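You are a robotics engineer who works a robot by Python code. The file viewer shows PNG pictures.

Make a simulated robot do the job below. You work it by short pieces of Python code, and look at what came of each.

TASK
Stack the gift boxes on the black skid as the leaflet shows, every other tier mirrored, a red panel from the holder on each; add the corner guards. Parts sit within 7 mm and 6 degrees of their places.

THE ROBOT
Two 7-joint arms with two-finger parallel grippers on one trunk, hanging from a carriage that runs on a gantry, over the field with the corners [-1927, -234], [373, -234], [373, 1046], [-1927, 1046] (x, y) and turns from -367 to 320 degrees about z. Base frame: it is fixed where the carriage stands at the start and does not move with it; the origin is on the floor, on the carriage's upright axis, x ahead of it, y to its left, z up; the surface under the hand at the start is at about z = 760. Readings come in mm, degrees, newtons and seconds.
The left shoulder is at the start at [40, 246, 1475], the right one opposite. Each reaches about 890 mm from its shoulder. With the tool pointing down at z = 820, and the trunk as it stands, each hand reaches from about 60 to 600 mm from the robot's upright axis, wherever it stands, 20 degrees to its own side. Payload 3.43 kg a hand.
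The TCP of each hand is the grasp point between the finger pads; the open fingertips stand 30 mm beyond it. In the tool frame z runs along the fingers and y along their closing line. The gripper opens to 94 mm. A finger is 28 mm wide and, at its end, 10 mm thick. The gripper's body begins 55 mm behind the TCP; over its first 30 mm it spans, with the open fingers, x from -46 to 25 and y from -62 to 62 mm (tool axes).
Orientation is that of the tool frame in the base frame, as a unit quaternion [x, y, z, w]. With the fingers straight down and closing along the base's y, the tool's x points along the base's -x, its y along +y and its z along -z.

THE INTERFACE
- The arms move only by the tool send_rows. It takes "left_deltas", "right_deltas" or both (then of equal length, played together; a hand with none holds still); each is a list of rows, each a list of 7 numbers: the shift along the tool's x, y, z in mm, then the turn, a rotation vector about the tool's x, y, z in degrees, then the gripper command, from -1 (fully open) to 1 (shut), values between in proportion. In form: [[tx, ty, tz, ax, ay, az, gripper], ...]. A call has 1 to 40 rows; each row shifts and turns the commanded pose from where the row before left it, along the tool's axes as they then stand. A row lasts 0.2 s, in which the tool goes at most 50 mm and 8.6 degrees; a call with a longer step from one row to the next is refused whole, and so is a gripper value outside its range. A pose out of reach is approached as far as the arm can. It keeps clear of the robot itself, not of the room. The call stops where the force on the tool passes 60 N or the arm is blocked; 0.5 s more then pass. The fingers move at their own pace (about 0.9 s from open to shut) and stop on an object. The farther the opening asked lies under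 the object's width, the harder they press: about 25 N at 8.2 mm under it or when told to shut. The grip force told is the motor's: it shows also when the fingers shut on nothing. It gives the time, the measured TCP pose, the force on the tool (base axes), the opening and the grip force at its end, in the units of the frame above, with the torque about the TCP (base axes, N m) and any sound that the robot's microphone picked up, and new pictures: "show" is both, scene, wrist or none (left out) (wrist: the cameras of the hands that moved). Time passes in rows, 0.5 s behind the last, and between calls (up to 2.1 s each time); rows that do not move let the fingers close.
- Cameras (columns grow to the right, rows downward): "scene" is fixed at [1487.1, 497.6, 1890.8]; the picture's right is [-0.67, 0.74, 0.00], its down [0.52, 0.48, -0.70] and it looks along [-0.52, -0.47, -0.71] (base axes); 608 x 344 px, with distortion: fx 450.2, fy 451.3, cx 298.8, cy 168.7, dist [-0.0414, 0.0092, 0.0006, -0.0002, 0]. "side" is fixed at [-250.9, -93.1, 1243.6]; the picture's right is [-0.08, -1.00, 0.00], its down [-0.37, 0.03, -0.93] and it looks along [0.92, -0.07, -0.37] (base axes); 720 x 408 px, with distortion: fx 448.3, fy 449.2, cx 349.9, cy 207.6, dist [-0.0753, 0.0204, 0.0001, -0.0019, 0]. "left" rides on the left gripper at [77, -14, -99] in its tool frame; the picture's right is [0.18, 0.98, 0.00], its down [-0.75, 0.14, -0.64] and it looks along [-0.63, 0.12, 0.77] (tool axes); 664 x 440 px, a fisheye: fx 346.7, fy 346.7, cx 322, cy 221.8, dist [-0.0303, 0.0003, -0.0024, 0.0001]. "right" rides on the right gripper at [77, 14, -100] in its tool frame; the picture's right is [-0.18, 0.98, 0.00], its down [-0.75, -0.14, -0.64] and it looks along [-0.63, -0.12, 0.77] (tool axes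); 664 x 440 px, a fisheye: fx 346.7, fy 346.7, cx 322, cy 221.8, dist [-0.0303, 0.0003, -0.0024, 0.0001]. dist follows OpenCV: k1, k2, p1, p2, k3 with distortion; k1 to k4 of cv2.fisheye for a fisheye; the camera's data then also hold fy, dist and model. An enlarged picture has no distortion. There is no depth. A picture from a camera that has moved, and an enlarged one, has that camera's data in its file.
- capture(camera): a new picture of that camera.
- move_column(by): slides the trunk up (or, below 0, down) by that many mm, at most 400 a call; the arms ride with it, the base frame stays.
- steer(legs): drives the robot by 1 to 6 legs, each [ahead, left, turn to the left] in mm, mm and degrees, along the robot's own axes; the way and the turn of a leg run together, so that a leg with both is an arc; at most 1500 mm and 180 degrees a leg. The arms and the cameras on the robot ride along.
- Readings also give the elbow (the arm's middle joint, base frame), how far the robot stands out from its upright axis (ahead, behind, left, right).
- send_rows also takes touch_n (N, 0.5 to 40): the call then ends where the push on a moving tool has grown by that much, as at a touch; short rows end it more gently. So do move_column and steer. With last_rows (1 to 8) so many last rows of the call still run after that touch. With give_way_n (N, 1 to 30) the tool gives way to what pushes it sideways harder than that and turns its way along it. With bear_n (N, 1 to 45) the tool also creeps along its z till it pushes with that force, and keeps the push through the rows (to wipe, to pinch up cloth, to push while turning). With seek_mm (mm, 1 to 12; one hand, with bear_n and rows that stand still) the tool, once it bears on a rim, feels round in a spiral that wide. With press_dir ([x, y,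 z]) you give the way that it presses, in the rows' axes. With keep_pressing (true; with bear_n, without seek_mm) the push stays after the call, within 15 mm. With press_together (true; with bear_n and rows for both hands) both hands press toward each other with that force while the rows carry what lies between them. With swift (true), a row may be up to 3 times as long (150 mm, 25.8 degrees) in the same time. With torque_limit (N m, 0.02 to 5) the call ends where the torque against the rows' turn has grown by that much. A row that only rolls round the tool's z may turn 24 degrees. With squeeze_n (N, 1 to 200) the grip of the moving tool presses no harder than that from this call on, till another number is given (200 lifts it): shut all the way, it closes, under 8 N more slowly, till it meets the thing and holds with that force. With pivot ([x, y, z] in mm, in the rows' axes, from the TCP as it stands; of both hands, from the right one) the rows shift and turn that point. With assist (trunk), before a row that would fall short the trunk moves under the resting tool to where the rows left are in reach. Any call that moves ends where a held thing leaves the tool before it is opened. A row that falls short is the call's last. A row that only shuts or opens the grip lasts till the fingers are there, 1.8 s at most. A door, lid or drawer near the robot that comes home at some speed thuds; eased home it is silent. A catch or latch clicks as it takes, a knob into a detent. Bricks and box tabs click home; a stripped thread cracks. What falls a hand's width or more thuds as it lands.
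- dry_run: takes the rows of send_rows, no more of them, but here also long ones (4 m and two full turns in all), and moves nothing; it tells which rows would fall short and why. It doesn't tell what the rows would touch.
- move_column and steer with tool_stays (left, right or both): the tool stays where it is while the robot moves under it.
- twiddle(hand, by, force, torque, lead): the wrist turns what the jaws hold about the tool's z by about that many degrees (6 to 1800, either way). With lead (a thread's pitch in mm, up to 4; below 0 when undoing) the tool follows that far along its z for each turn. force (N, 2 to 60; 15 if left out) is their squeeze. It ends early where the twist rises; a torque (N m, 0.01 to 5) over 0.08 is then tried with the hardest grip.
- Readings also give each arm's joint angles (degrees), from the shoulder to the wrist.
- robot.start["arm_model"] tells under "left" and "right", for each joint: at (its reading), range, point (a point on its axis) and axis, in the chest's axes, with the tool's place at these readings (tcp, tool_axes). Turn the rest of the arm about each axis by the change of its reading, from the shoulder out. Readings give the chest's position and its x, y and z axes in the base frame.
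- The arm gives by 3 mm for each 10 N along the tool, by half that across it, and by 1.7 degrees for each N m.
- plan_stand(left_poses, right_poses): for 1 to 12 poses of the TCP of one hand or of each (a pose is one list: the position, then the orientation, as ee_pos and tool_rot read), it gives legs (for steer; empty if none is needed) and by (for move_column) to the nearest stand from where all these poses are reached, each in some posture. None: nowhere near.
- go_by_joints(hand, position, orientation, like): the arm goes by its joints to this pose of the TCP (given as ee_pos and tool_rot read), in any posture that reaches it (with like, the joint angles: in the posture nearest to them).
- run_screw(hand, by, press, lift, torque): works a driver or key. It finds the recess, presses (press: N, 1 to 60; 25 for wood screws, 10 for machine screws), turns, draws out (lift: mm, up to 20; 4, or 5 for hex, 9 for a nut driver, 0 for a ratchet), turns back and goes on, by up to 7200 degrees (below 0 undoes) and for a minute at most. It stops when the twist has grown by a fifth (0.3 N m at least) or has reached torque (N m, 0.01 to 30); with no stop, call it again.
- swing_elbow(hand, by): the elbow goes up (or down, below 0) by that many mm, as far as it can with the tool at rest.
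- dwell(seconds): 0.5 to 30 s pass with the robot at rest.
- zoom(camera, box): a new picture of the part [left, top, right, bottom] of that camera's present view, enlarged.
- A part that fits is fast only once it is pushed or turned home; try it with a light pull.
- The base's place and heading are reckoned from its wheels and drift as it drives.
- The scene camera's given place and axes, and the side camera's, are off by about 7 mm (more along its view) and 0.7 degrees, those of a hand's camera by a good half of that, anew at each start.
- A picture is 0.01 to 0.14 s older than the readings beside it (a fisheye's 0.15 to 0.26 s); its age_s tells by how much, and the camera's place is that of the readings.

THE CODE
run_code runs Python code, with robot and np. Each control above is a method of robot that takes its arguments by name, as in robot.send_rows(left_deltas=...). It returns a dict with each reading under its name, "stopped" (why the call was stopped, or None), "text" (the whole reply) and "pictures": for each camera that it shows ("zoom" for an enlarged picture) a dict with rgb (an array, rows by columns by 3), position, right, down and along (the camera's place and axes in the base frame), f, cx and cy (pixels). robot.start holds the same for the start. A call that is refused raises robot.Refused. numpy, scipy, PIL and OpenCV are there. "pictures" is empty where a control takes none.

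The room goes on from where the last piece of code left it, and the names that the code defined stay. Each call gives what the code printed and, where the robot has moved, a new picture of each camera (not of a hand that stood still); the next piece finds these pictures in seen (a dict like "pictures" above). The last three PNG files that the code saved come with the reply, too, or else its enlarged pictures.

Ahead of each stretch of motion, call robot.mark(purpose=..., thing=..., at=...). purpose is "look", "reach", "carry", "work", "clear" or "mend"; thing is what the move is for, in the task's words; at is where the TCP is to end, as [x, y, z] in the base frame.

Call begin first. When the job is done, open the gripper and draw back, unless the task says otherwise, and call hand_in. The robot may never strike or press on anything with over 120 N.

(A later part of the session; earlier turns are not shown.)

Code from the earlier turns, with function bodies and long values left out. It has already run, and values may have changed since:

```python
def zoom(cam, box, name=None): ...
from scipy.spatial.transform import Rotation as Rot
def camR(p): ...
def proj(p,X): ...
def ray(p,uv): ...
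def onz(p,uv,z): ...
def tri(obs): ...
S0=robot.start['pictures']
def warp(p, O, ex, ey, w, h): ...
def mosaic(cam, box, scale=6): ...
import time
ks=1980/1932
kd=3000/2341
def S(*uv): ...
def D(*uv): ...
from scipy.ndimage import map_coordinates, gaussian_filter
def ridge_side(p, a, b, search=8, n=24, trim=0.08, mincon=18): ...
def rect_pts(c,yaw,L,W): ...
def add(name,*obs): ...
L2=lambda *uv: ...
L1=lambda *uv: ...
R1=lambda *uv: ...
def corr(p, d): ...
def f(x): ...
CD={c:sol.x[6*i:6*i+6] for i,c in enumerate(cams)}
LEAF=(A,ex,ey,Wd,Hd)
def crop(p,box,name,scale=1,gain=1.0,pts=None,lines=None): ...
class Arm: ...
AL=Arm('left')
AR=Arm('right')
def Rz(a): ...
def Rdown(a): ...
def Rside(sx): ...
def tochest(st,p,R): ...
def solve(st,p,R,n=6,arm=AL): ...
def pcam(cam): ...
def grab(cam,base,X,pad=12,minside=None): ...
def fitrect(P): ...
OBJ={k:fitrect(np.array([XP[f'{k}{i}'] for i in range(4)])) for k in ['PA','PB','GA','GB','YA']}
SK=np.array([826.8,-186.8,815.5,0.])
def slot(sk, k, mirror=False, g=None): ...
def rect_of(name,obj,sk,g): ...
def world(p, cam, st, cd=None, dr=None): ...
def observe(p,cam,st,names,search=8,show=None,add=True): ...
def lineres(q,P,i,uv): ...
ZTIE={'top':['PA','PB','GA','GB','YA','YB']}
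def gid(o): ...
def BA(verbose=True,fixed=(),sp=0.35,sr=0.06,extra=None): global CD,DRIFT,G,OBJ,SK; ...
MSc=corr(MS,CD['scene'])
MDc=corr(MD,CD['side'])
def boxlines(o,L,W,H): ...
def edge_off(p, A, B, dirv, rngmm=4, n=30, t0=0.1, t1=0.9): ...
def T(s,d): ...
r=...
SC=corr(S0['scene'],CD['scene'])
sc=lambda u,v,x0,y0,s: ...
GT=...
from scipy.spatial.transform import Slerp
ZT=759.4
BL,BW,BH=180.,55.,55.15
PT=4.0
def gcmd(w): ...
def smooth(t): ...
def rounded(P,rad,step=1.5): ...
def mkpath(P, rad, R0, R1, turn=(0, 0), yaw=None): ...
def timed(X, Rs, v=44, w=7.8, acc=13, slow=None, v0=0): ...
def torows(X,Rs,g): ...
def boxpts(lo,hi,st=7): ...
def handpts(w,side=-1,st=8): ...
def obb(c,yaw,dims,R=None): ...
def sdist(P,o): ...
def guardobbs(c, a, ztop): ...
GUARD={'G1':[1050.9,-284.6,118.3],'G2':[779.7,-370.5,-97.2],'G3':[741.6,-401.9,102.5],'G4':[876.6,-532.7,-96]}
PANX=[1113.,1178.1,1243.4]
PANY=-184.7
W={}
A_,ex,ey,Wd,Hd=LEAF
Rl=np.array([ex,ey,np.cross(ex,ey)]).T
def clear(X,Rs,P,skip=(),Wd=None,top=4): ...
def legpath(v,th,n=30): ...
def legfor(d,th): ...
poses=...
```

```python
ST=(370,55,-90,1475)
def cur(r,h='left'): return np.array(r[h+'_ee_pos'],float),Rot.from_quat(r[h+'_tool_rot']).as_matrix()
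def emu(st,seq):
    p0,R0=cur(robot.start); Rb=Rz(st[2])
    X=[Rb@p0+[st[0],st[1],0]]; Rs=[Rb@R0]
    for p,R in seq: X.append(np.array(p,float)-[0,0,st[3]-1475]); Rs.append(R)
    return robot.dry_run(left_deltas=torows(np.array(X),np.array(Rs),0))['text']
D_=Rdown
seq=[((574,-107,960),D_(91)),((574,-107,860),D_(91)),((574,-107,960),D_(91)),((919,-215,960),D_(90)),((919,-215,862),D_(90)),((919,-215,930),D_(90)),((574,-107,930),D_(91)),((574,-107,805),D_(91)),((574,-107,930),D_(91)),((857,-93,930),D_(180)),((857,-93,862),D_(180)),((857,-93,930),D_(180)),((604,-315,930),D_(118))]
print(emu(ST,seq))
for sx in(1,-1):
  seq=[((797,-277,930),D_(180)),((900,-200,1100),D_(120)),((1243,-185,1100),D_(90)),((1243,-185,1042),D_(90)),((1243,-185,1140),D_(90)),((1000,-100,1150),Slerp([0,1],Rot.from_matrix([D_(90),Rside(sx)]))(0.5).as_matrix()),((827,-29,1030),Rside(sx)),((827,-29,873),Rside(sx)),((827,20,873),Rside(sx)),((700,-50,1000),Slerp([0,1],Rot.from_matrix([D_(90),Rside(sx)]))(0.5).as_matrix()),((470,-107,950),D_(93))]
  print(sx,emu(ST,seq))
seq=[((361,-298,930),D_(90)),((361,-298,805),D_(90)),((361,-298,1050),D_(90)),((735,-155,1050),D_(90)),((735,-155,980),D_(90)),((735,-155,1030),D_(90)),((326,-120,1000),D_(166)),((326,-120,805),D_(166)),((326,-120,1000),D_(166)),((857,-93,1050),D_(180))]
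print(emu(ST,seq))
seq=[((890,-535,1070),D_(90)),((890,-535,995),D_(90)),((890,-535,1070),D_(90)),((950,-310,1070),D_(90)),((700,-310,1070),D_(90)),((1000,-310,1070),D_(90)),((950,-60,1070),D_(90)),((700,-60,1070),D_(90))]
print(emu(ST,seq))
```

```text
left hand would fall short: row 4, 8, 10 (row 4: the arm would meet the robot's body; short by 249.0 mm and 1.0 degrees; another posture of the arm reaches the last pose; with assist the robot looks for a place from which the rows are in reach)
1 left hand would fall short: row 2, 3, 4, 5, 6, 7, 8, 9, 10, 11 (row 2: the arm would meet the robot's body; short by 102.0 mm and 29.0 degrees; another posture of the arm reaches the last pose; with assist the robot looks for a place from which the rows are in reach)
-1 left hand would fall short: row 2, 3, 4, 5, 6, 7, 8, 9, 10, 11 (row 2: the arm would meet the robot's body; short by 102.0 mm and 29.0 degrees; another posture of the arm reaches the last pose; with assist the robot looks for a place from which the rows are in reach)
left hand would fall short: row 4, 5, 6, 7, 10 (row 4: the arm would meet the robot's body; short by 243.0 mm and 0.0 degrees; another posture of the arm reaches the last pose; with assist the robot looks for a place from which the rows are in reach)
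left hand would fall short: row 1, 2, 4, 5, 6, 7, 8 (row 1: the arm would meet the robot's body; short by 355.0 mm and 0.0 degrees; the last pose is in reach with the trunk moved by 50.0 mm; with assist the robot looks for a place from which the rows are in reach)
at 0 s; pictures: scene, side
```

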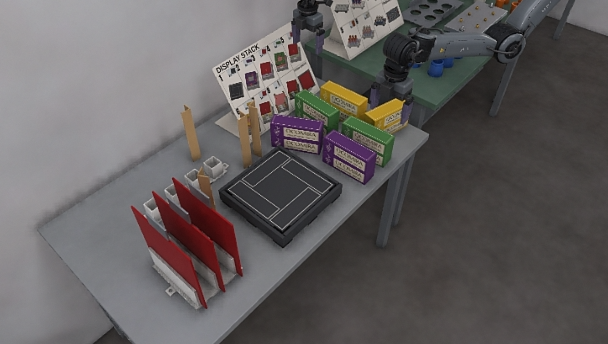

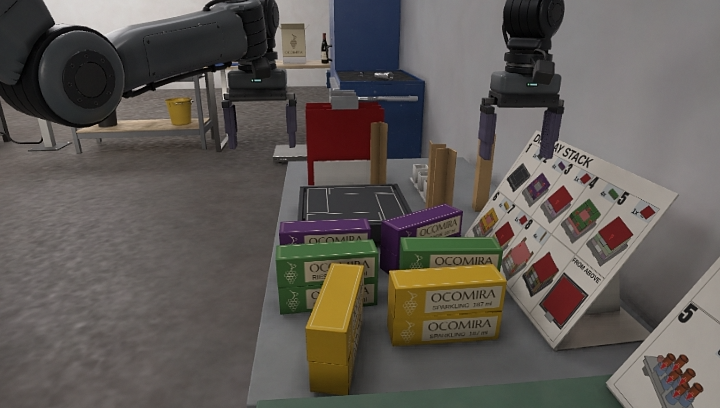

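```python
def dr(seq,h='left'):
    p0,R0=cur(robot.start,h); X=[p0]+[np.array(p,float) for p,R in seq]; Rs=[R0]+[R for p,R in seq]
    return robot.dry_run(**{h+'_deltas':torows(np.array(X),np.array(Rs),0)})['text']
for a in(180,135,90,225,270):
    for z in(1072,950):
        print(a,z,dr([((544,0,z),D_(a)),((544,500,z),D_(a))]))
print(dr([((544,y,1072),D_(180)) for y in range(25,526,25)]))
print(dr([((300,200,950),D_(180))]+[((300,y,950),D_(180)) for y in range(225,626,25)]))
```

```text
180 1072 left hand would fall short: row 2 (row 2: the arm would meet the robot's body; short by 348.0 mm and 0.0 degrees; another posture of the arm reaches the last pose; with assist the robot looks for a place from which the rows are in reach)
180 950 every row is in reach
135 1072 left hand would fall short: row 1, 2 (row 1: the arm would meet the robot's body; short by 0.0 mm and 26.0 degrees; another posture of the arm reaches the last pose; with assist the robot looks for a place from which the rows are in reach)
135 950 every row is in reach
90 1072 left hand would fall short: row 1, 2 (row 1: the arm would meet the robot's body; short by 0.0 mm and 70.0 degrees; another posture of the arm reaches the last pose; with assist the robot looks for a place from which the rows are in reach)
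90 950 every row is in reach
225 1072 every row is in reach
225 950 every row is in reach
270 1072 every row is in reach
270 950 left hand would fall short: row 1 (row 1: the arm would meet the robot's body; short by 30.0 mm and 21.0 degrees; another posture of the arm reaches the last pose; with assist the robot looks for a place from which the rows are in reach)
left hand would fall short: row 7, 10, 11, 12, 13, 14, 15, 16, 17, 18, 19, 20, 21 (row 7: the arm would meet the robot's body; short by 24.0 mm and 0.0 degrees; another posture of the arm reaches the last pose; with assist the robot looks for a place from which the rows are in reach)
every row is in reach
at 0 s; pictures: scene, side
```

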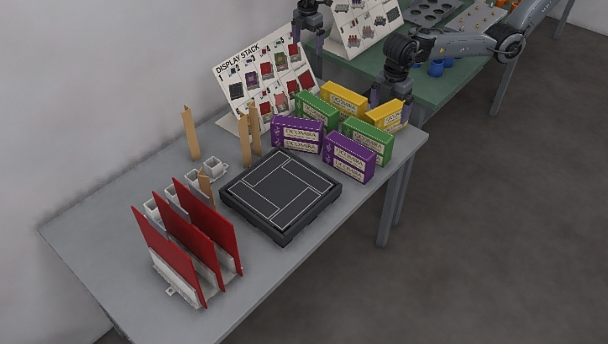

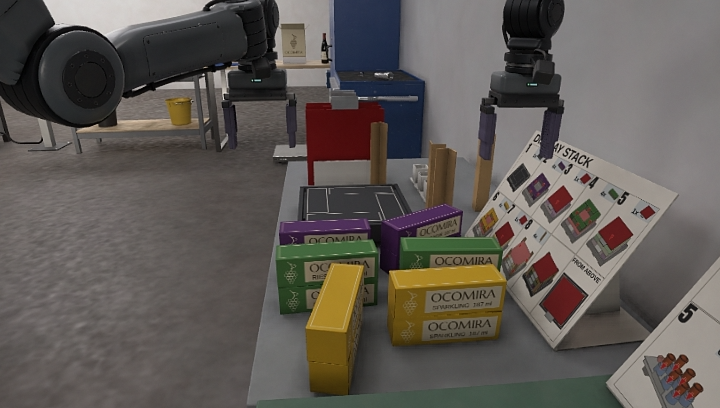

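```python
My=np.diag([1,-1,1.])
def short(t):
    import re
    return t.replace('; with assist the robot looks for a place from which the rows are in reach','').replace('hand would fall short','')
def emuR(st,seq):
    p0,R0=cur(robot.start,'right'); Rb=Rz(st[2]); X=[p0]; Rs=[R0]
    for p,R in seq:
        pc=Rb.T@(np.array(p,float)-[st[0],st[1],st[3]-1475]); X.append(My@pc); Rs.append(My@Rb.T@R@My)
    rows=torows(np.array(X),np.array(Rs),0)
    pl,Rl_=cur(robot.start); lrows=torows(np.array([pl,[450,450,950]]),np.array([Rl_,D_(225)]),0)+[[0]*7]*len(rows)
    return short(robot.dry_run(left_deltas=lrows,right_deltas=[[0]*7]+rows)['text'])
def tests(st,fn,sxs=(1,-1)):
    seq=[((574,-107,960),D_(91)),((574,-107,860),D_(91)),((574,-107,960),D_(91)),((919,-215,960),D_(90)),((919,-215,862),D_(90)),((919,-215,930),D_(90)),((574,-107,930),D_(91)),((574,-107,805),D_(91)),((574,-107,930),D_(91)),((857,-93,930),D_(180)),((857,-93,862),D_(180)),((857,-93,930),D_(180)),((604,-315,930),D_(118)),((604,-315,805),D_(118))]
    print(' t1',fn(st,seq))
    for sx in sxs:
      seq=[((797,-277,930),D_(180)),((900,-200,1100),D_(120)),((1243,-185,1100),D_(90)),((1243,-185,1042),D_(90)),((1243,-185,1140),D_(90)),((1000,-100,1150),Slerp([0,1],Rot.from_matrix([D_(90),Rside(sx)]))(0.5).as_matrix()),((827,-29,1030),Rside(sx)),((827,-29,873),Rside(sx)),((827,20,873),Rside(sx)),((700,-50,1000),Slerp([0,1],Rot.from_matrix([D_(90),Rside(sx)]))(0.5).as_matrix()),((470,-107,950),D_(93))]
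      print(' pan',sx,fn(st,seq))
    seq=[((361,-298,930),D_(90)),((361,-298,805),D_(90)),((361,-298,1000),D_(90)),((735,-155,1020),D_(90)),((735,-155,980),D_(90)),((735,-155,1030),D_(90)),((326,-120,1000),D_(166)),((326,-120,805),D_(166)),((326,-120,1000),D_(166)),((857,-93,1050),D_(180))]
    print(' t3',fn(st,seq))
    seq=[((890,-535,1070),D_(90)),((890,-535,995),D_(90)),((890,-535,1070),D_(90)),((950,-310,1070),D_(90)),((700,-310,1070),D_(90)),((1000,-310,1070),D_(90)),((950,-60,1070),D_(90)),((700,-60,1070),D_(90))]
    print(' gd',fn(st,seq))
for st in[(370,55,-90,1475),(370,55,-90,1540)]:
    print(st,'elbow out'); tests(st,emuR)
    print(st,'elbow down'); tests(st,lambda s,q:short(emu(s,q)))
```

```text
(370, 55, -90, 1475) elbow out
 t1 every row is in reach
 pan 1 right : row 2, 4, 5, 6, 8, 9, 10, 11, 12 (row 2: joint 5, 7 at its end (1 is at the shoulder); short by 4.0 mm and 3.0 degrees; another posture of the arm reaches the last pose)
 pan -1 right : row 2, 4, 5, 6, 8, 9, 10, 11, 12 (row 2: joint 5, 7 at its end (1 is at the shoulder); short by 4.0 mm and 3.0 degrees; another posture of the arm reaches the last pose)
 t3 right : row 8, 9, 10, 11 (row 8: joint 7 at its end (1 is at the shoulder); short by 308.0 mm and 57.0 degrees; another posture of the arm reaches the last pose)
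 gd right : row 9 (row 9: joint 4, 5 at its end (1 is at the shoulder); short by 60.0 mm and 0.0 degrees; the last pose is in reach with the trunk moved by 50.0 mm)
(370, 55, -90, 1475) elbow down
 t1 left : row 4, 8, 10 (row 4: the arm would meet the robot's body; short by 249.0 mm and 1.0 degrees; another posture of the arm reaches the last pose)
 pan 1 left : row 2, 3, 4, 5, 6, 7, 8, 9, 10, 11 (row 2: the arm would meet the robot's body; short by 102.0 mm and 29.0 degrees; another posture of the arm reaches the last pose)
 pan -1 left : row 2, 3, 4, 5, 6, 7, 8, 9, 10, 11 (row 2: the arm would meet the robot's body; short by 102.0 mm and 29.0 degrees; another posture of the arm reaches the last pose)
 t3 left : row 7, 10 (row 7: the arm would meet the robot's body; short by 385.0 mm and 71.0 degrees; another posture of the arm reaches the last pose)
 gd left : row 1, 2, 4, 5, 6, 7, 8 (row 1: the arm would meet the robot's body; short by 355.0 mm and 0.0 degrees; the last pose is in reach with the trunk moved by 50.0 mm)
(370, 55, -90, 1540) elbow out
 t1 every row is in reach
 pan 1 right : row 4, 5, 6, 8, 9, 10, 11 (row 4: joint 1 at its end (1 is at the shoulder); short by 72.0 mm and 6.0 degrees; another posture of the arm reaches the last pose)
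 pan -1 right : row 4, 5, 6, 9, 10 (row 4: joint 1 at its end (1 is at the shoulder); short by 72.0 mm and 6.0 degrees; another posture of the arm reaches the last pose)
 t3 right : row 8, 9, 11 (row 8: joint 5, 7 at its end (1 is at the shoulder); short by 248.0 mm and 46.0 degrees; another posture of the arm reaches the last pose)
 gd right : row 3 (row 3: joint 3 at its end (1 is at the shoulder); short by 39.0 mm and 0.0 degrees; another posture of the arm reaches the last pose)
(370, 55, -90, 1540) elbow down
 t1 left : row 4 (row 4: the arm would meet the robot's body; short by 224.0 mm and 0.0 degrees; another posture of the arm reaches the last pose)
 pan 1 left : row 2, 3, 4, 5, 6, 7, 8, 9, 10, 11 (row 2: the arm would meet the robot's body; short by 72.0 mm and 20.0 degrees; another posture of the arm reaches the last pose)
 pan -1 left : row 2, 3, 4, 5, 6, 7, 8, 9, 10, 11 (row 2: the arm would meet the robot's body; short by 72.0 mm and 20.0 degrees; another posture of the arm reaches the last pose)
 t3 left : row 2, 7, 8, 10 (row 2: the arm would meet the robot's body; short by 20.0 mm and 0.0 degrees; another posture of the arm reaches the last pose)
 gd left : row 2, 7, 8 (row 2: the arm is stretched; short by 10.0 mm and 0.0 degrees; another posture of the arm reaches the last pose)
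at 0 s; pictures: scene, side
```

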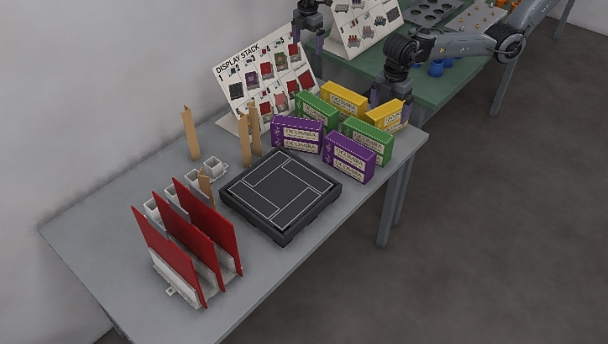

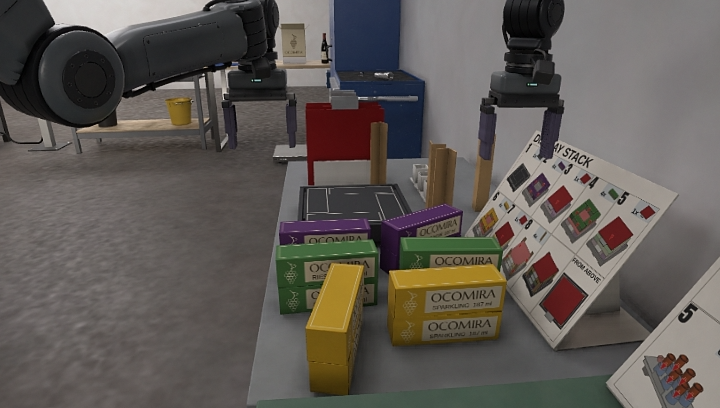

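```python
def follow(arm,q,X,Rs,k=0.0,qref=None,mode='mid',wj=None):
    q=np.array(q,float); lo,hi=arm.rng.T; c=(lo+hi)/2; hr=(hi-lo)/2; out=[]; err=[]
    for p,R in zip(X,Rs):
        for it in range(6):
            x,Rx,Ps,As=arm.fk(q); e=np.r_[(p-x)/300,Rot.from_matrix(R@Rx.T).as_rotvec()]
            if it and np.abs(e).max()<3e-4: break
            J=np.vstack([np.cross(As,x-Ps).T/300,As.T]); w=np.ones(7) if wj is None else np.array(wj,float)
            for _ in range(3):
                Jw=J*w; Jp=Jw.T@np.linalg.inv(J@Jw.T+1e-4*np.eye(6)); dq=Jp@e
                if it==0 and k:
                    g=np.radians(qref-q)*k if mode=='ref' else -k*((q-c)/hr)**3
                    dq=dq+g*w-Jp@(J@(g*w))
                qn=q+np.degrees(dq); b=((qn<lo)|(qn>hi))&(w>0)
                if not b.any(): break
                w[b]=0
            m=np.abs(qn-q).max(); qn=q+(qn-q)*min(1,12/max(m,1e-9))
            q=np.clip(qn,lo,hi)
        x,Rx,_,_=arm.fk(q); out.append(q.copy()); err.append(np.linalg.norm(p-x))
    return np.array(out),np.array(err)
def densify(seq,step=10):
    X=[seq[0][0]]; Rs=[seq[0][1]]; idx=[0]
    for (a,Ra),(b,Rb) in zip(seq[:-1],seq[1:]):
        a=np.array(a,float); b=np.array(b,float); ang=np.degrees(Rot.from_matrix(Ra.T@Rb).magnitude()); n=int(max(np.linalg.norm(b-a)/step,ang/2,1))+1
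        t=np.linspace(0,1,n+1)[1:]; X+=list(a+(b-a)*t[:,None]); Rs+=list(Slerp([0,1],Rot.from_matrix([Ra,Rb]))(t).as_matrix()); idx.append(len(X)-1)
    return np.array(X,float),np.array(Rs),idx
qR=AR.at.copy()
print('mirror check',AL.fk(qR)[0],AR.fk(qR)[0],AL.fk(qR)[1].round(2))
def sim(st,seq,q0,**kw):
    x,R,_,_=AL.fk(q0); X,Rs,idx=densify([(x,R)]+[tochest(st,p,R_) for p,R_ in seq]); Q,E=follow(AL,q0,X,Rs,**kw); return Q,E,idx,X
for st,seq in [((370,55,-90,1475),[((797,-277,930),D_(180)),((900,-200,1100),D_(120)),((1243,-185,1100),D_(90))]),
 ((370,55,-90,1540),[((797,-277,930),D_(180)),((900,-200,1100),D_(120)),((1243,-185,1100),D_(90))]),
 ((370,55,-90,1475),[((361,-298,930),D_(90)),((361,-298,805),D_(90)),((361,-298,1000),D_(90)),((735,-155,1020),D_(90)),((735,-155,980),D_(90)),((735,-155,1030),D_(90)),((326,-120,1000),D_(166))]),
 ((370,55,-90,1540),[((890,-535,1070),D_(90)),((890,-535,995),D_(90))])]:
    for kw in({},{'k':0.03},{'k':0.02,'mode':'ref','qref':qR}):
        Q,E,idx,X=sim(st,seq,qR,**kw); print(st[3],kw.get('k'),[(Q[i].round(0).astype(int).tolist(),round(E[i])) for i in idx[-3:]][1-(len(idx)>3):])
for z in(1072,950):
    x,R,_,_=AL.fk(AL.at); X,Rs,idx=densify([(x,R),((544,0,z-1475),D_(180)),((544,500,z-1475),D_(180))],25); Q,E=follow(AL,AL.at,X,Rs); print(np.c_[X[:,1],Q][idx[1]::3].round(0))
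```

```text
mirror check [ 426.98  416.39 -398.94] [ 426.9 -416.6 -398.9] [[-1. -0. -0.]
 [-0.  1. -0.]
 [ 0. -0. -1.]]
1475 None [([-6, 38, 4, 91, -83, -51, 172], 3), ([-54, 70, 44, 115, -84, -15, 129], 0), ([-66, 109, -22, 45, -1, 55, 108], 19)]
1475 0.03 [([-6, 38, 4, 91, -83, -51, 172], 3), ([-55, 71, 45, 115, -84, -15, 129], 0), ([-66, 109, -22, 45, -1, 55, 108], 19)]
1475 0.02 [([-6, 38, 4, 91, -83, -51, 172], 3), ([-56, 71, 45, 115, -83, -15, 129], 0), ([-65, 106, -12, 44, -20, 52, 90], 15)]
1540 None [([0, 49, -23, 82, -61, -38, 171], 0), ([-24, 106, -28, 113, -35, -4, 140], 0), ([-64, 105, -15, 52, -11, 41, 97], 39)]
1540 0.03 [([1, 49, -24, 82, -61, -37, 171], 0), ([-24, 106, -28, 113, -35, -4, 140], 0), ([-64, 102, -5, 51, -25, 37, 88], 42)]
1540 0.02 [([0, 49, -24, 82, -61, -37, 171], 0), ([12, 97, -55, 112, -47, -7, 134], 0), ([47, 66, -138, 10, -4, 65, 104], 2)]
1475 None [([46, 81, -98, 126, -47, -33, 122], 0), ([51, 86, -95, 133, -56, -30, 128], 0), ([-14, 31, -42, 131, -69, -80, 170], 137)]
1475 0.03 [([45, 81, -97, 126, -47, -33, 122], 0), ([48, 86, -92, 133, -56, -31, 128], 0), ([-17, 28, -39, 130, -71, -81, 170], 131)]
1475 0.02 [([50, 81, -102, 126, -47, -33, 122], 0), ([55, 86, -99, 133, -56, -30, 128], 0), ([-13, 33, -44, 131, -67, -80, 171], 137)]
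1540 None [([72, 25, -135, 14, -52, 43, 101], 0), ([70, 27, -146, 24, -30, 41, 122], 16)]
1540 0.03 [([72, 25, -135, 14, -52, 43, 101], 0), ([65, 24, -146, 14, -31, 46, 120], 13)]
1540 0.02 [([73, 26, -135, 15, -52, 42, 101], 0), ([66, 25, -146, 15, -31, 45, 121], 13)]
[[   0.   30.  -12.  -30.   72.   22. -105.   10.]
 [  71.   27.   -6.  -25.   80.   21. -108.    5.]
 [ 143.   24.   -1.  -18.   85.   19. -109.   -1.]
 [ 214.   22.    2.  -10.   87.   18. -110.   -8.]
 [ 286.   22.    5.   -2.   87.   16. -110.  -15.]
 [ 357.   23.    7.    6.   85.   14. -109.  -22.]
 [ 429.   25.   11.   14.   80.   12. -107.  -28.]
 [ 500.   29.   15.   20.   72.    9. -104.  -34.]]
[[  0.  29. -16. -23.  52.  19. -84.   8.]
 [ 71.  24. -10. -19.  62.  18. -88.   3.]
 [143.  21.  -5. -13.  68.  15. -90.  -2.]
 [214.  20.  -2.  -5.  71.  12. -91.  -7.]
 [286.  20.   1.   3.  71.   9. -91. -12.]
 [357.  22.   4.  11.  68.   6. -90. -17.]
 [429.  25.   8.  18.  62.   3. -88. -22.]
 [500.  30.  14.  23.  52.  -0. -85. -26.]]
at 0 s; pictures: none, as the robot has not moved
```

```python
import shutil, os; print(shutil.which('gcc'),shutil.which('cc'),os.cpu_count())
KA=np.array(AL.K); KA2=np.array(AL.K2)
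def bfk(Q):
    n=len(Q); d=np.radians(Q-AL.at); R=np.tile(np.eye(3),(n,1,1)); t=np.zeros((n,3)); Ps=np.empty((n,7,3)); As=np.empty((n,7,3))
    for i in range(7):
        Ps[:,i]=R@AL.P[i]+t; As[:,i]=R@AL.A[i]
        R=R@(np.eye(3)+np.sin(d[:,i])[:,None,None]*KA[i]+(1-np.cos(d[:,i]))[:,None,None]*KA2[i]); t=Ps[:,i]-R@AL.P[i]
    return R@AL.tcp+t,R@AL.R,Ps,As
def rerr(R,Rx):
    M=R@Rx.transpose(0,2,1); return 0.5*np.stack([M[:,2,1]-M[:,1,2],M[:,0,2]-M[:,2,0],M[:,1,0]-M[:,0,1]],1)
LO,HI=AL.rng.T
def bstep(Q,p,R,its=2):
    for it in range(its):
        x,Rx,Ps,As=bfk(Q); e=np.c_[(p-x)/300,rerr(R,Rx)]
        J=np.concatenate([np.cross(As,x[:,None]-Ps)/300,As],2).transpose(0,2,1); w=np.ones((len(Q),7))
        for k in range(2):
            Jw=J*w[:,None]; dq=np.degrees(np.einsum('nij,ni->nj',Jw,np.linalg.solve(J@Jw.transpose(0,2,1)+1e-4*np.eye(6),e[...,None])[...,0]))
            b=(Q+dq<LO)|(Q+dq>HI)
            if not b.any(): break
            w[b]=0
        dq*=np.minimum(1,15/np.maximum(np.abs(dq).max(1),1e-9))[:,None]; Q=np.clip(Q+dq,LO,HI)
    return Q
def segd(P,a,b):
    d=b-a; t=np.clip(((P-a)*d).sum(-1)/(d*d).sum(-1),0,1); return np.linalg.norm(P-a-d*t[...,None],axis=-1)
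def selfd(Q):
    x,R,Ps,As=bfk(np.atleast_2d(Q)); c=x+R@np.array([77,-14,-105.])
    return segd(c,Ps[:,3],Ps[:,4]),x,R,Ps
# where the dry runs stopped
def stopat(st,seq,row,shortmm,shortdeg=0):
    Q,E,idx,X=sim(st,seq,AL.at); i0,i1=idx[row-1],idx[row]; L=np.linalg.norm(X[i1]-X[i0])
    i=int(round(i1-(i1-i0)*(shortmm/L if L>20 else shortdeg))); d,x,R,Ps=selfd(Q[i]); print(Q[i].round(0),'cam-forearm',d.round(0),'elbow',Ps[0,3].round(0),'wrist',Ps[0,5].round(0),'min before',selfd(Q[:i])[0].min().round(0))
Z=(0,0,0,1475); print('start',selfd(AL.at)[0])
stopat(Z,[((544,0,1072),D_(180)),((544,500,1072),D_(180))],2,348)
stopat(Z,[((544,0,1072),D_(135))],1,0,26/45)
stopat(Z,[((544,0,950),D_(270))],1,30)
stopat(ST,[((574,-107,960),D_(91)),((574,-107,860),D_(91)),((574,-107,960),D_(91)),((919,-215,960),D_(90))],4,249)
stopat(ST,[((797,-277,930),D_(180)),((900,-200,1100),D_(120))],2,102)
stopat(ST,[((361,-298,930),D_(90)),((361,-298,805),D_(90)),((361,-298,1050),D_(90)),((735,-155,1050),D_(90))],4,243)
stopat((370,55,-90,1540),[((361,-298,930),D_(90)),((361,-298,805),D_(90))],2,20)
stopat((370,55,-90,1540),[((574,-107,960),D_(91)),((574,-107,860),D_(91)),((574,-107,960),D_(91)),((919,-215,960),D_(90))],4,224)
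```

```text
None None 2
start [70.08]
[  24.   -0.  -17.   85.   19. -109.   -3.] cam-forearm [59.] elbow [ 204.  234. -298.] wrist [ 544.  157. -213.] min before 59.0
[  29.  -12.  -27.   73.   14. -105.   -4.] cam-forearm [65.] elbow [ 226.  161. -272.] wrist [ 544.    1. -213.] min before 66.0
[ 31. -20. -24.  51.  48. -86.  50.] cam-forearm [120.] elbow [ 228.  120. -254.] wrist [ 544.    0. -305.] min before 70.0
[-37.  -8.  10. 127.  28. -89. -40.] cam-forearm [96.] elbow [-138.  203. -287.] wrist [ 197.  316. -325.] min before 66.0
[ -12.    8.   26.  112.   41. -109.   -5.] cam-forearm [59.] elbow [  -2.  307. -332.] wrist [ 291.  482. -264.] min before 61.0
[  -6.   21.  -40.  127.   34. -112.   11.] cam-forearm [62.] elbow [  32.  350. -324.] wrist [ 297.  137. -235.] min before 63.0
[  7. -14. -29.  48.  17. -59.  17.] cam-forearm [130.] elbow [ 105.  151. -320.] wrist [ 353.   -9. -526.] min before 70.0
[-31. -15.  24. 114.  -2. -80. -26.] cam-forearm [101.] elbow [-106.  168. -297.] wrist [ 203.  335. -390.] min before 68.0
at 0 s; pictures: none, as the robot has not moved
```

```python
def bdown(a):
    a=np.radians(a); c,s=np.cos(a),np.sin(a); z=0*a
    return np.stack([np.stack([c,s,z],1),np.stack([s,-c,z],1),np.stack([z,z,z-1],1)],2)
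class Batch:
    def __init__(s,st,Q):
        s.st=np.array(st,float); s.Q=Q.copy(); s.n=len(Q); s.Rb=Rot.from_euler('z',s.st[:,2:3],degrees=True).as_matrix(); s.o=s.st[:,[0,1,3]].copy(); s.reset()
        x,R,_,_=bfk(Q); s.p=np.einsum('nij,nj->ni',s.Rb,x)+s.o; s.R=s.Rb@R; s.a=np.degrees(np.arctan2(s.R[:,1,0],s.R[:,0,0]))
    def reset(s): s.err=np.zeros(s.n); s.cam=np.full(s.n,999.); s.j2=np.full(s.n,999.); s.mar=np.full(s.n,999.); s.jt=np.zeros(s.n)
    def at(s,p,R):
        pc=np.einsum('nji,nj->ni',s.Rb,p-s.o); Rc=s.Rb.transpose(0,2,1)@R; Q=bstep(s.Q,pc,Rc); s.jt+=np.abs(Q-s.Q).max(1); s.Q=Q
        d,x,Rx,Ps=selfd(Q); s.err=np.maximum(s.err,np.linalg.norm(x-pc,axis=1)+np.linalg.norm(Rx-Rc,axis=(1,2))*150)
        s.cam=np.minimum(s.cam,d); s.j2=np.minimum(s.j2,Q[:,1]); s.mar=np.minimum(s.mar,np.minimum(Q-LO,HI-Q).min(1)); s.p=p; s.R=R
    def go(s,p,a=None,R=None,step=28):
        p=np.broadcast_to(np.array(p,float),(s.n,3)); p0=s.p.copy(); R0=s.R.copy()
        if R is None:
            a=s.a if a is None else np.broadcast_to(np.array(a,float),(s.n,)); ang=np.abs(a-s.a).max(); a0=s.a.copy()
        else:
            rv=Rot.from_matrix(np.broadcast_to(R,(s.n,3,3))@R0.transpose(0,2,1)).as_rotvec(); ang=np.degrees(np.linalg.norm(rv,axis=1).max())
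        n=int(max(np.linalg.norm(p-p0,axis=1).max()/step,ang/8))+1
        for t in np.linspace(0,1,n+1)[1:]:
            s.at(p0+(p-p0)*t,bdown(a0+(a-a0)*t) if R is None else Rot.from_rotvec(rv*t).as_matrix()@R0)
        if a is not None: s.a=np.broadcast_to(np.array(a,float),(s.n,)).copy()
    def col(s,z):
        z0=s.o[:,2].copy()
        for t in np.linspace(0,1,5)[1:]: s.o[:,2]=z0+(z-z0)*t; s.at(s.p,s.R)
    def score(s): return np.minimum(np.minimum((s.cam-70)/2,s.j2+4),np.where(s.err>1.5,-s.err,10+s.mar))
def near(a,ref,per=180): return a+per*np.round((ref-a)/per)
def slotpos(t,k): 
    o=slot(SK,k,mirror=(t==1)); return np.array([o[0],o[1],SK[2]+t*(BH+PT)])
def tier(B,t,ay,ax,plan):
    for i,(n,k) in enumerate(plan):
        o=OBJ[n[:2]]; z=o[2]-12-(BH if n[-1]=='2' else 0); q=slotpos(t,k)+[0,0,43]; ap=ay if k%2 else ax
        ak=near(o[3],(ay+ax)/2 if n[:2]!='YB' else ax) if n[:2]=='YB' else near(o[3],ay)
        B.go([o[0],o[1],max(z+65,925)],ak); B.go([o[0],o[1],z]); B.go([o[0],o[1],max(930,q[2]-30)])
        B.go(q+[0,0,68],ap); B.go(q); B.go(q+[0,0,55])
def panel(B,t,ap,sx,anext,zcol=None):
    x=PANX[t]; RS=np.array([Rside(s) for s in sx]); zl=SK[2]+(t+1)*(BH+PT)
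    B.go([980,-170,1090],(B.a+ap)/2); B.go([x,PANY,1090],ap); B.go([x,PANY,1042]); B.go([x,PANY,1135])
    Rm=Rot.from_rotvec(Rot.from_matrix(RS@B.R.transpose(0,2,1)).as_rotvec()*0.5).as_matrix()@B.R
    B.go([(x+827)/2-20,-90,1140],R=Rm); B.go([827,-29,zl+50],R=RS); B.go([827,-29,zl],R=RS); B.go([827,20,zl+5],R=RS)
    Rn=bdown(anext); Rm=Rot.from_rotvec(Rot.from_matrix(Rn@B.R.transpose(0,2,1)).as_rotvec()*0.5).as_matrix()@B.R
    B.go([720,10,max(zl+30,950)],R=Rm); B.go([580,-120,960] if t<2 else [800,-150,1060],R=Rn); B.a=anext.copy()
PLAN=[[('PB',3),('PB2',0),('PA',2),('PA2',1)],[('GA',3),('GA2',2),('GB',0),('GB2',1)],[('YA',3),('YB',2),('YB2',0),('YA2',1)]]
def seeds(st,p,a,rng):
    n=len(st); Q=np.c_[rng.uniform(-30,90,n),rng.uniform(10,100,n),rng.uniform(-120,40,n),rng.uniform(50,120,n),rng.uniform(-60,60,n),rng.uniform(-80,10,n),rng.uniform(-150,150,n)]
    Rb=Rot.from_euler('z',st[:,2:3],degrees=True).as_matrix(); pc=np.einsum('nji,nj->ni',Rb,np.array(p,float)-st[:,[0,1,3]]); Rc=Rb.transpose(0,2,1)@bdown(a)
    Q=bstep(Q,pc,Rc,40); x,R,_,_=bfk(Q); ok=(np.linalg.norm(x-pc,axis=1)<1)&(np.linalg.norm(R-Rc,axis=(1,2))<0.01)&(Q[:,1]>0)
    return Q,ok
rng=np.random.default_rng(1); n=5000
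st=np.c_[np.full(n,370),rng.uniform(-100,160,n),rng.uniform(-125,-60,n),rng.uniform(1380,1560,n)]
sh=st[:,[0,1,3]]+np.einsum('nij,j->ni',Rot.from_euler('z',st[:,2:3],degrees=True).as_matrix(),[40,246,0])
ok=(np.linalg.norm(sh-[1243,-185,1232],axis=1)<700)&(np.linalg.norm(sh-[472,-336,993],axis=1)<685); st=st[ok]; n=len(st)
ay=rng.choice([90.,-90.],n); ax=ay+rng.choice([90.,-90.],n)
Q,ok=seeds(st,[574,-107,930],ay,rng); st,ay,ax,Q=st[ok][:700],ay[ok][:700],ax[ok][:700],Q[ok][:700]; n=len(st); print(n)
apn=np.where(rng.random(n)<0.5,ax+90,ax-90); sx=rng.choice([1,-1],n)
t0=time.time(); B=Batch(st,Q); B.a=ay.copy(); SCO=[]; QS=[B.Q.copy()]
for t in range(3):
    B.reset(); tier(B,t,ay,ax,PLAN[t]); SCO.append(B.score()); QS.append(B.Q.copy())
    B.reset(); panel(B,t,apn,sx,ay); SCO.append(B.score()); QS.append(B.Q.copy())
SCO=np.array(SCO).T; print(time.time()-t0,(SCO>0).mean(0))
for i in np.argsort(-np.clip(SCO,-30,8).sum(1))[:25]: print(st[i].round(0),ay[i],ax[i],apn[i],sx[i],Q[i].round(0),SCO[i].round(0))
```

```text
538
16.600522756576538 [0.28 0.   0.   0.   0.   0.  ]
[ 370.  -48.  -98. 1512.] 90.0 0.0 90.0 -1 [-42.  48. -47. 122.  14. -62.  58.] [  11. -287.    3.  -39.  -40.  -40.]
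[ 370.  -54.  -85. 1514.] 90.0 0.0 90.0 -1 [-39.  43. -40. 121.   0. -66.  51.] [  18.  -26.  -18. -528. -789. -531.]
[ 370.   -6.  -93. 1485.] 90.0 0.0 90.0 1 [-48.  35. -24. 127.  -6. -70.  51.] [  10. -287.  -18. -375. -280. -400.]
[ 370.  -93.  -92. 1527.] -90.0 0.0 90.0 1 [  -6.   56.  -92.  119.   17.  -62. -102.] [  34. -318.  -18. -319. -146. -853.]
[ 370.  -87.  -80. 1510.] 90.0 0.0 90.0 -1 [ -9.  56. -76. 122.  -6. -66.  77.] [  21. -226.  -19. -498. -582. -387.]
[ 370.   23. -105. 1475.] 90.0 0.0 90.0 -1 [-48.  46. -26. 129. -14. -66.  79.] [   -3.  -306.   -14.  -642. -1036.  -608.]
[ 370.   40.  -92. 1485.] -90.0 0.0 90.0 1 [ 13.  55. -76. 123. -53. -60. -48.] [  23. -254.  -26. -478. -560. -379.]
[ 370.  -64.  -89. 1496.] 90.0 0.0 90.0 1 [-31.  53. -56. 125.   5. -66.  64.] [  10. -241.  -29. -445. -201. -724.]
[ 370.   -3.  -82. 1455.] 90.0 0.0 -90.0 -1 [  41.   48. -106.  128.  -62.  -58.  151.] [   15.  -547.  -546.  -615. -1048.  -732.]
[ 370.  -82.  -74. 1488.] 90.0 180.0 90.0 1 [  0.  56. -77. 125. -30. -68.  95.] [  10. -215.  -46. -346. -558. -365.]
[ 370.  -30.  -79. 1474.] 90.0 0.0 90.0 -1 [-29.  41. -34. 126. -49. -73.  86.] [  11. -310. -723. -296. -713. -394.]
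[ 370.  -75. -104. 1494.] -90.0 -180.0 -90.0 -1 [  23.   51. -133.  124.   31.  -67.  -79.] [  10. -586. -619. -378. -225. -538.]
[ 370.  -72.  -80. 1491.] -90.0 0.0 -90.0 1 [  44.   46. -128.  125.  -31.  -63.  -46.] [  11. -363. -753. -484. -822. -284.]
[ 370.  -98.  -69. 1481.] 90.0 0.0 90.0 1 [ 20.  54. -95. 126. -41. -66. 110.] [  20. -162.  -43. -467. -782. -512.]
[ 370. -100. -115. 1423.] 90.0 0.0 -90.0 1 [-46.  47. -77. 132.  73. -52.  34.] [  16. -523. -251. -410. -916. -497.]
[ 370.   81.  -92. 1422.] -90.0 0.0 -90.0 1 [  78.   38. -140.  132.  -47.  -43.   -7.] [  10. -629. -853. -625. -942. -574.]
[ 370.  -88.  -66. 1406.] -90.0 0.0 -90.0 -1 [  46.   39. -111.  138.  -84.  -59.  -12.] [  12. -257. -257. -547. -164. -894.]
[ 370.   87. -110. 1425.] -90.0 -180.0 -270.0 -1 [  68.   58. -141.  137.  -35.  -54.  -15.] [   10. -1009. -1141.  -917. -1173.  -703.]
[ 370.  -17.  -64. 1397.] -90.0 0.0 90.0 1 [  58.   33. -110.  133.  -81.  -45.  -14.] [  12. -342. -674. -341. -785.  -76.]
[ 370.    5.  -89. 1450.] -90.0 0.0 90.0 1 [ 30.  54. -96. 130. -60. -61. -30.] [  22. -463. -645. -464. -738. -221.]
[ 370.  -66.  -99. 1510.] 90.0 0.0 -90.0 1 [   1.   58. -100.  122.   17.  -64.   89.] [  21. -326.  -35.  -49.  -50. -449.]
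[ 370.  -31. -103. 1480.] -90.0 0.0 90.0 -1 [  24.   59. -119.  128.    3.  -66.  -66.] [  25. -628. -799. -715. -995. -743.]
[ 370.   68.  -79. 1396.] 90.0 0.0 90.0 -1 [ 50.  42. -95. 130. -84. -43. 166.] [   11.  -310.  -520.  -923. -1309.  -526.]
[ 370.  -98.  -68. 1498.] 90.0 180.0 90.0 1 [  39.   46. -119.  123.  -37.  -62.  121.] [  11. -454. -625. -895. -651. -951.]
[ 370.  -62.  -63. 1423.] -90.0 0.0 -90.0 -1 [  46.   39. -107.  132.  -80.  -55.  -23.] [  13. -225. -131. -562. -131. -823.]
at 0 s; pictures: none, as the robot has not moved
```

```python
def seeds2(st,p,R,rng):
    n=len(st); Q=rng.uniform(LO*0.85,HI*0.85,(n,7)); Q[:,3]=rng.uniform(30,120,n)
    Rb=Rot.from_euler('z',st[:,2:3],degrees=True).as_matrix(); pc=np.einsum('nji,nj->ni',Rb,np.array(p,float)-st[:,[0,1,3]]); Rc=Rb.transpose(0,2,1)@R
    Q=bstep(Q,pc,Rc,40); x,R,_,_=bfk(Q); ok=(np.linalg.norm(x-pc,axis=1)<1)&(np.linalg.norm(R-Rc,axis=(1,2))<0.01)&(Q[:,1]>-2)
    return Q,ok
def half(R0,R1,f): return Rot.from_rotvec(Rot.from_matrix(R1@R0.transpose(0,2,1)).as_rotvec()*np.reshape(f,(-1,1))).as_matrix()@R0
def shoulder(st): return st[:,[0,1,3]]+np.einsum('nij,j->ni',Rot.from_euler('z',st[:,2:3],degrees=True).as_matrix(),[40,246,0])
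def pan_only(B,t,sx,mid):
    x=PANX[t]; RS=np.array([Rside(s) for s in sx]); zl=SK[2]+(t+1)*(BH+PT)
    B.go([x,PANY,1042]); B.go([x,PANY,1135])
    B.go(mid,R=half(B.R,RS,0.5)); B.go([827,-29,zl+50],R=RS); B.go([827,-29,zl],R=RS); B.go([827,15,zl+3],R=RS)
rng=np.random.default_rng(2); n=14000
st=np.c_[np.full(n,370),rng.uniform(-230,200,n),rng.uniform(-125,-35,n),rng.uniform(1300,1600,n)]
ok=(np.linalg.norm(shoulder(st)-[1243,-185,1232],axis=1)<695); st=st[ok]; n=len(st)
ap=rng.choice([90.,-90.],n); Q,ok=seeds2(st,[1243.4,PANY,1095],bdown(ap),rng); st,ap,Q=st[ok][:2500],ap[ok][:2500],Q[ok][:2500]; n=len(st); print(n)
sx=rng.choice([1,-1],n); mid=np.c_[rng.uniform(950,1080,n),rng.uniform(-120,0,n),rng.uniform(1120,1170,n)]
B=Batch(st,Q); B.a=ap.copy(); pan_only(B,2,sx,mid); sc=B.score(); print((sc>0).mean())
for a in(90,-90):
    for s in(1,-1): print(a,s,(sc[(ap==a)&(sx==s)]>0).mean())
for i in np.argsort(-sc)[:30]: print(st[i].round(0),shoulder(st)[i].round(0),ap[i],sx[i],mid[i].round(0),Q[i].round(0),B.Q[i].round(0),sc[i].round(0),B.jt[i].round(0))
for lo in range(-120,-40,15):
    print(lo,[f"{(sc[(st[:,2]>lo)&(st[:,2]<lo+15)&(st[:,3]>z)&(st[:,3]<z+50)]>0).sum()}/{((st[:,2]>lo)&(st[:,2]<lo+15)&(st[:,3]>z)&(st[:,3]<z+50)).sum()}" for z in range(1300,1600,50)])
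```

```text
2000
0.0005
90 1 0.0
90 -1 0.0
-90 1 0.002079002079002079
-90 -1 0.0
[ 370. -212.  -54. 1305.] [ 593. -101. 1305.] -90.0 1 [1062.  -68. 1136.] [-59. 140. -34.  49.  27.  62. -61.] [  89.  144. -143.  101.    3.   80.  -51.] 10.0 207.0
[ 370. -167.  -59. 1350.] [ 602.  -75. 1350.] 90.0 -1 [1076.  -38. 1150.] [-65. 129.   7.  42. -49.  55.  60.] [  96.  147. -147.   98.  -10.   77.  116.] -12.0 251.0
[ 370. -201.  -56. 1351.] [ 596.  -95. 1351.] -90.0 1 [ 976.  -79. 1169.] [ -64.  132.   -0.   45.  -37.   57. -112.] [  99.  145. -145.   94.  -22.   79.  -72.] -15.0 253.0
[ 370. -182.  -60. 1348.] [ 604.  -96. 1348.] -90.0 1 [ 960.  -87. 1134.] [ -54.  130.  -16.   54.  -23.   57. -100.] [  95.  147. -147.   95.  -10.   80.  -64.] -18.0 222.0
[ 370. -162.  -62. 1348.] [ 606.  -82. 1348.] 90.0 -1 [1009.  -10. 1140.] [-66. 136. -44.  46.  47.  54. 137.] [  94.  147. -147.   97.   -8.   78.  118.] -27.0 223.0
[ 370.   16.  -68. 1305.] [ 613.   73. 1305.] -90.0 1 [1047.  -52. 1150.] [-65. 137. -13.  38. -11.  70. -77.] [  91.  147. -147.  122.    8.   51.  -50.] -33.0 211.0
[ 370. -214.  -47. 1314.] [ 577.  -76. 1314.] 90.0 -1 [1000.  -70. 1158.] [-66. 145. -13.  43.  -4.  67.  96.] [  95.  137. -142.  101.   -9.   76.  122.] -35.0 212.0
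[ 370. -207.  -62. 1398.] [ 606. -127. 1398.] 90.0 -1 [1073.  -78. 1130.] [-66. 118.  11.  44. -50.  47.  54.] [ 113.  146. -145.   71.  -84.   81.   52.] -38.0 308.0
[ 370.  -45.  -62. 1309.] [ 606.   34. 1309.] 90.0 1 [1003.  -69. 1135.] [-63. 140. -20.  43.   4.  67. 112.] [  42.  100. -147.  116.   84.   38.  -27.] -39.0 220.0
[ 370. -155.  -52. 1314.] [ 589.  -36. 1314.] 90.0 1 [1069.  -16. 1142.] [-66. 142.  -6.  42. -22.  66.  85.] [  46.  102. -147.  106.   84.   48.  -17.] -41.0 225.0
[ 370. -205.  -60. 1379.] [ 604. -118. 1379.] 90.0 -1 [1033.  -20. 1142.] [-62. 123.   3.  46. -45.  51.  60.] [ 102.  147. -147.   85.  -37.   84.   92.] -41.0 266.0
[ 370. -188.  -65. 1357.] [ 609. -119. 1357.] 90.0 1 [1058.  -22. 1143.] [-53. 119.  -1.  48. -51.  49.  56.] [  96.  147. -147.   88.  -22.   86.  -76.] -43.0 276.0
[ 370. -147.  -62. 1370.] [ 606.  -65. 1370.] 90.0 -1 [ 979.  -82. 1170.] [-64. 127.   2.  45. -41.  54.  67.] [ 100.  147. -147.   94.  -22.   77.  107.] -44.0 269.0
[ 370. -225.  -61. 1417.] [ 604. -139. 1417.] -90.0 1 [ 988.  -94. 1143.] [-62. 125. -16.  53. -12.  52. -95.] [ 115.  145. -147.   69.  -84.   81. -129.] -46.0 266.0
[ 370. -153.  -58. 1363.] [ 600.  -58. 1363.] 90.0 -1 [1013.  -96. 1124.] [-63. 136. -19.  50.  -2.  59. 100.] [ 100.  147. -147.   97.  -19.   74.  110.] -47.0 231.0
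[ 370. -196.  -65. 1322.] [ 610. -128. 1322.] 90.0 1 [1021.  -51. 1149.] [-42. 125. -24.  57. -31.  56.  71.] [  88.  147. -147.   94.    3.   85.  -55.] -48.0 250.0
[ 370. -221.  -65. 1308.] [ 609. -152. 1308.] 90.0 -1 [1079.  -11. 1167.] [-47. 117.  -1.  43. -65.  48.  41.] [  96.  146. -139.   81.  -84.   93.   50.] -52.0 229.0
[ 370.   61.  -73. 1307.] [ 617.   93. 1307.] 90.0 1 [ 987.   -6. 1133.] [-66. 133. -14.  35. -11.  71. 105.] [  88.  147. -146.  124.   13.   46.  -46.] -53.0 306.0
[ 370. -207.  -64. 1403.] [ 608. -133. 1403.] 90.0 -1 [1056.  -91. 1168.] [-60. 118.  -0.  49. -41.  48.  61.] [ 112.  146. -147.   73.  -75.   84.   58.] -53.0 276.0
[ 370. -229.  -83. 1515.] [ 619. -240. 1515.] 90.0 1 [1080.   -7. 1161.] [-47.  85. -11.  34. -46.  42.  43.] [-51.  18.  15.  25.   6. 114. -62.] -55.0 451.0
[ 370. -105.  -66. 1358.] [ 611.  -43. 1358.] 90.0 -1 [ 954.  -71. 1138.] [-66. 134. -43.  46.  43.  54. 138.] [  94.  147. -147.  101.   -5.   72.  121.] -55.0 245.0
[ 370.  -36.  -64. 1334.] [ 608.   38. 1334.] 90.0 1 [ 978.  -99. 1135.] [-66. 138. -13.  42.  -8.  65. 103.] [  42.   98. -147.  115.   82.   35.  -28.] -57.0 223.0
[ 370. -103.  -65. 1386.] [ 609.  -34. 1386.] 90.0 -1 [1057. -109. 1168.] [-66. 127.  -1.  46. -33.  55.  76.] [ 104.  147. -146.   93.  -28.   73.  104.] -60.0 253.0
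[ 370.  -52.  -65. 1340.] [ 609.   17. 1340.] 90.0 -1 [1007.   -5. 1169.] [-63. 135. -11.  45. -17.  62.  94.] [  94.  147. -142.  111.   -7.   61.  124.] -61.0 215.0
[ 370.  -97.  -65. 1392.] [ 610.  -29. 1392.] -90.0 1 [ 965.  -96. 1131.] [-65. 129.  -9.  48. -18.  56. -91.] [ 105.  147. -147.   93.  -29.   73.  -77.] -62.0 243.0
[ 370.  -99.  -69. 1302.] [ 614.  -46. 1302.] -90.0 1 [1002.  -43. 1151.] [ -46.  128.  -19.   53.  -33.   59. -103.] [  79.  147. -145.  111.   19.   68.  -42.] -63.0 251.0
[ 370.  -51.  -65. 1321.] [ 609.   19. 1321.] 90.0 1 [1012. -111. 1141.] [-64. 135.  -4.  41. -33.  64.  81.] [  38.  102. -143.  117.   81.   38.  -28.] -68.0 246.0
[ 370. -207.  -67. 1446.] [ 612. -146. 1446.] -90.0 1 [ 985.  -45. 1124.] [ -61.  116.  -14.   52.  -18.   49. -101.] [ 115.  147. -147.   67.  -82.   81. -130.] -68.0 250.0
[ 370.  -89.  -66. 1394.] [ 611.  -27. 1394.] 90.0 -1 [1037. -116. 1128.] [-65. 128.  -9.  48. -19.  56.  88.] [ 105.  147. -147.   93.  -28.   73.  104.] -69.0 232.0
[ 370. -212.  -73. 1357.] [ 617. -180. 1357.] 90.0 -1 [1062.  -37. 1132.] [-21. 107. -28.  50. -59.  43.  45.] [  98.  147. -147.   75.  -77.   96.   50.] -69.0 201.0
-120 ['0/86', '0/75', '0/55', '0/11', '0/0', '0/0']
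-105 ['0/145', '0/131', '0/171', '0/135', '0/26', '0/0']
-90 ['0/166', '0/168', '0/175', '0/116', '0/56', '0/0']
-75 ['0/119', '0/108', '0/99', '0/63', '0/8', '0/0']
-60 ['1/35', '0/25', '0/15', '0/6', '0/0', '0/0']
-45 ['0/3', '0/0', '0/0', '0/0', '0/0', '0/0']
at 0 s; pictures: none, as the robot has not moved
```

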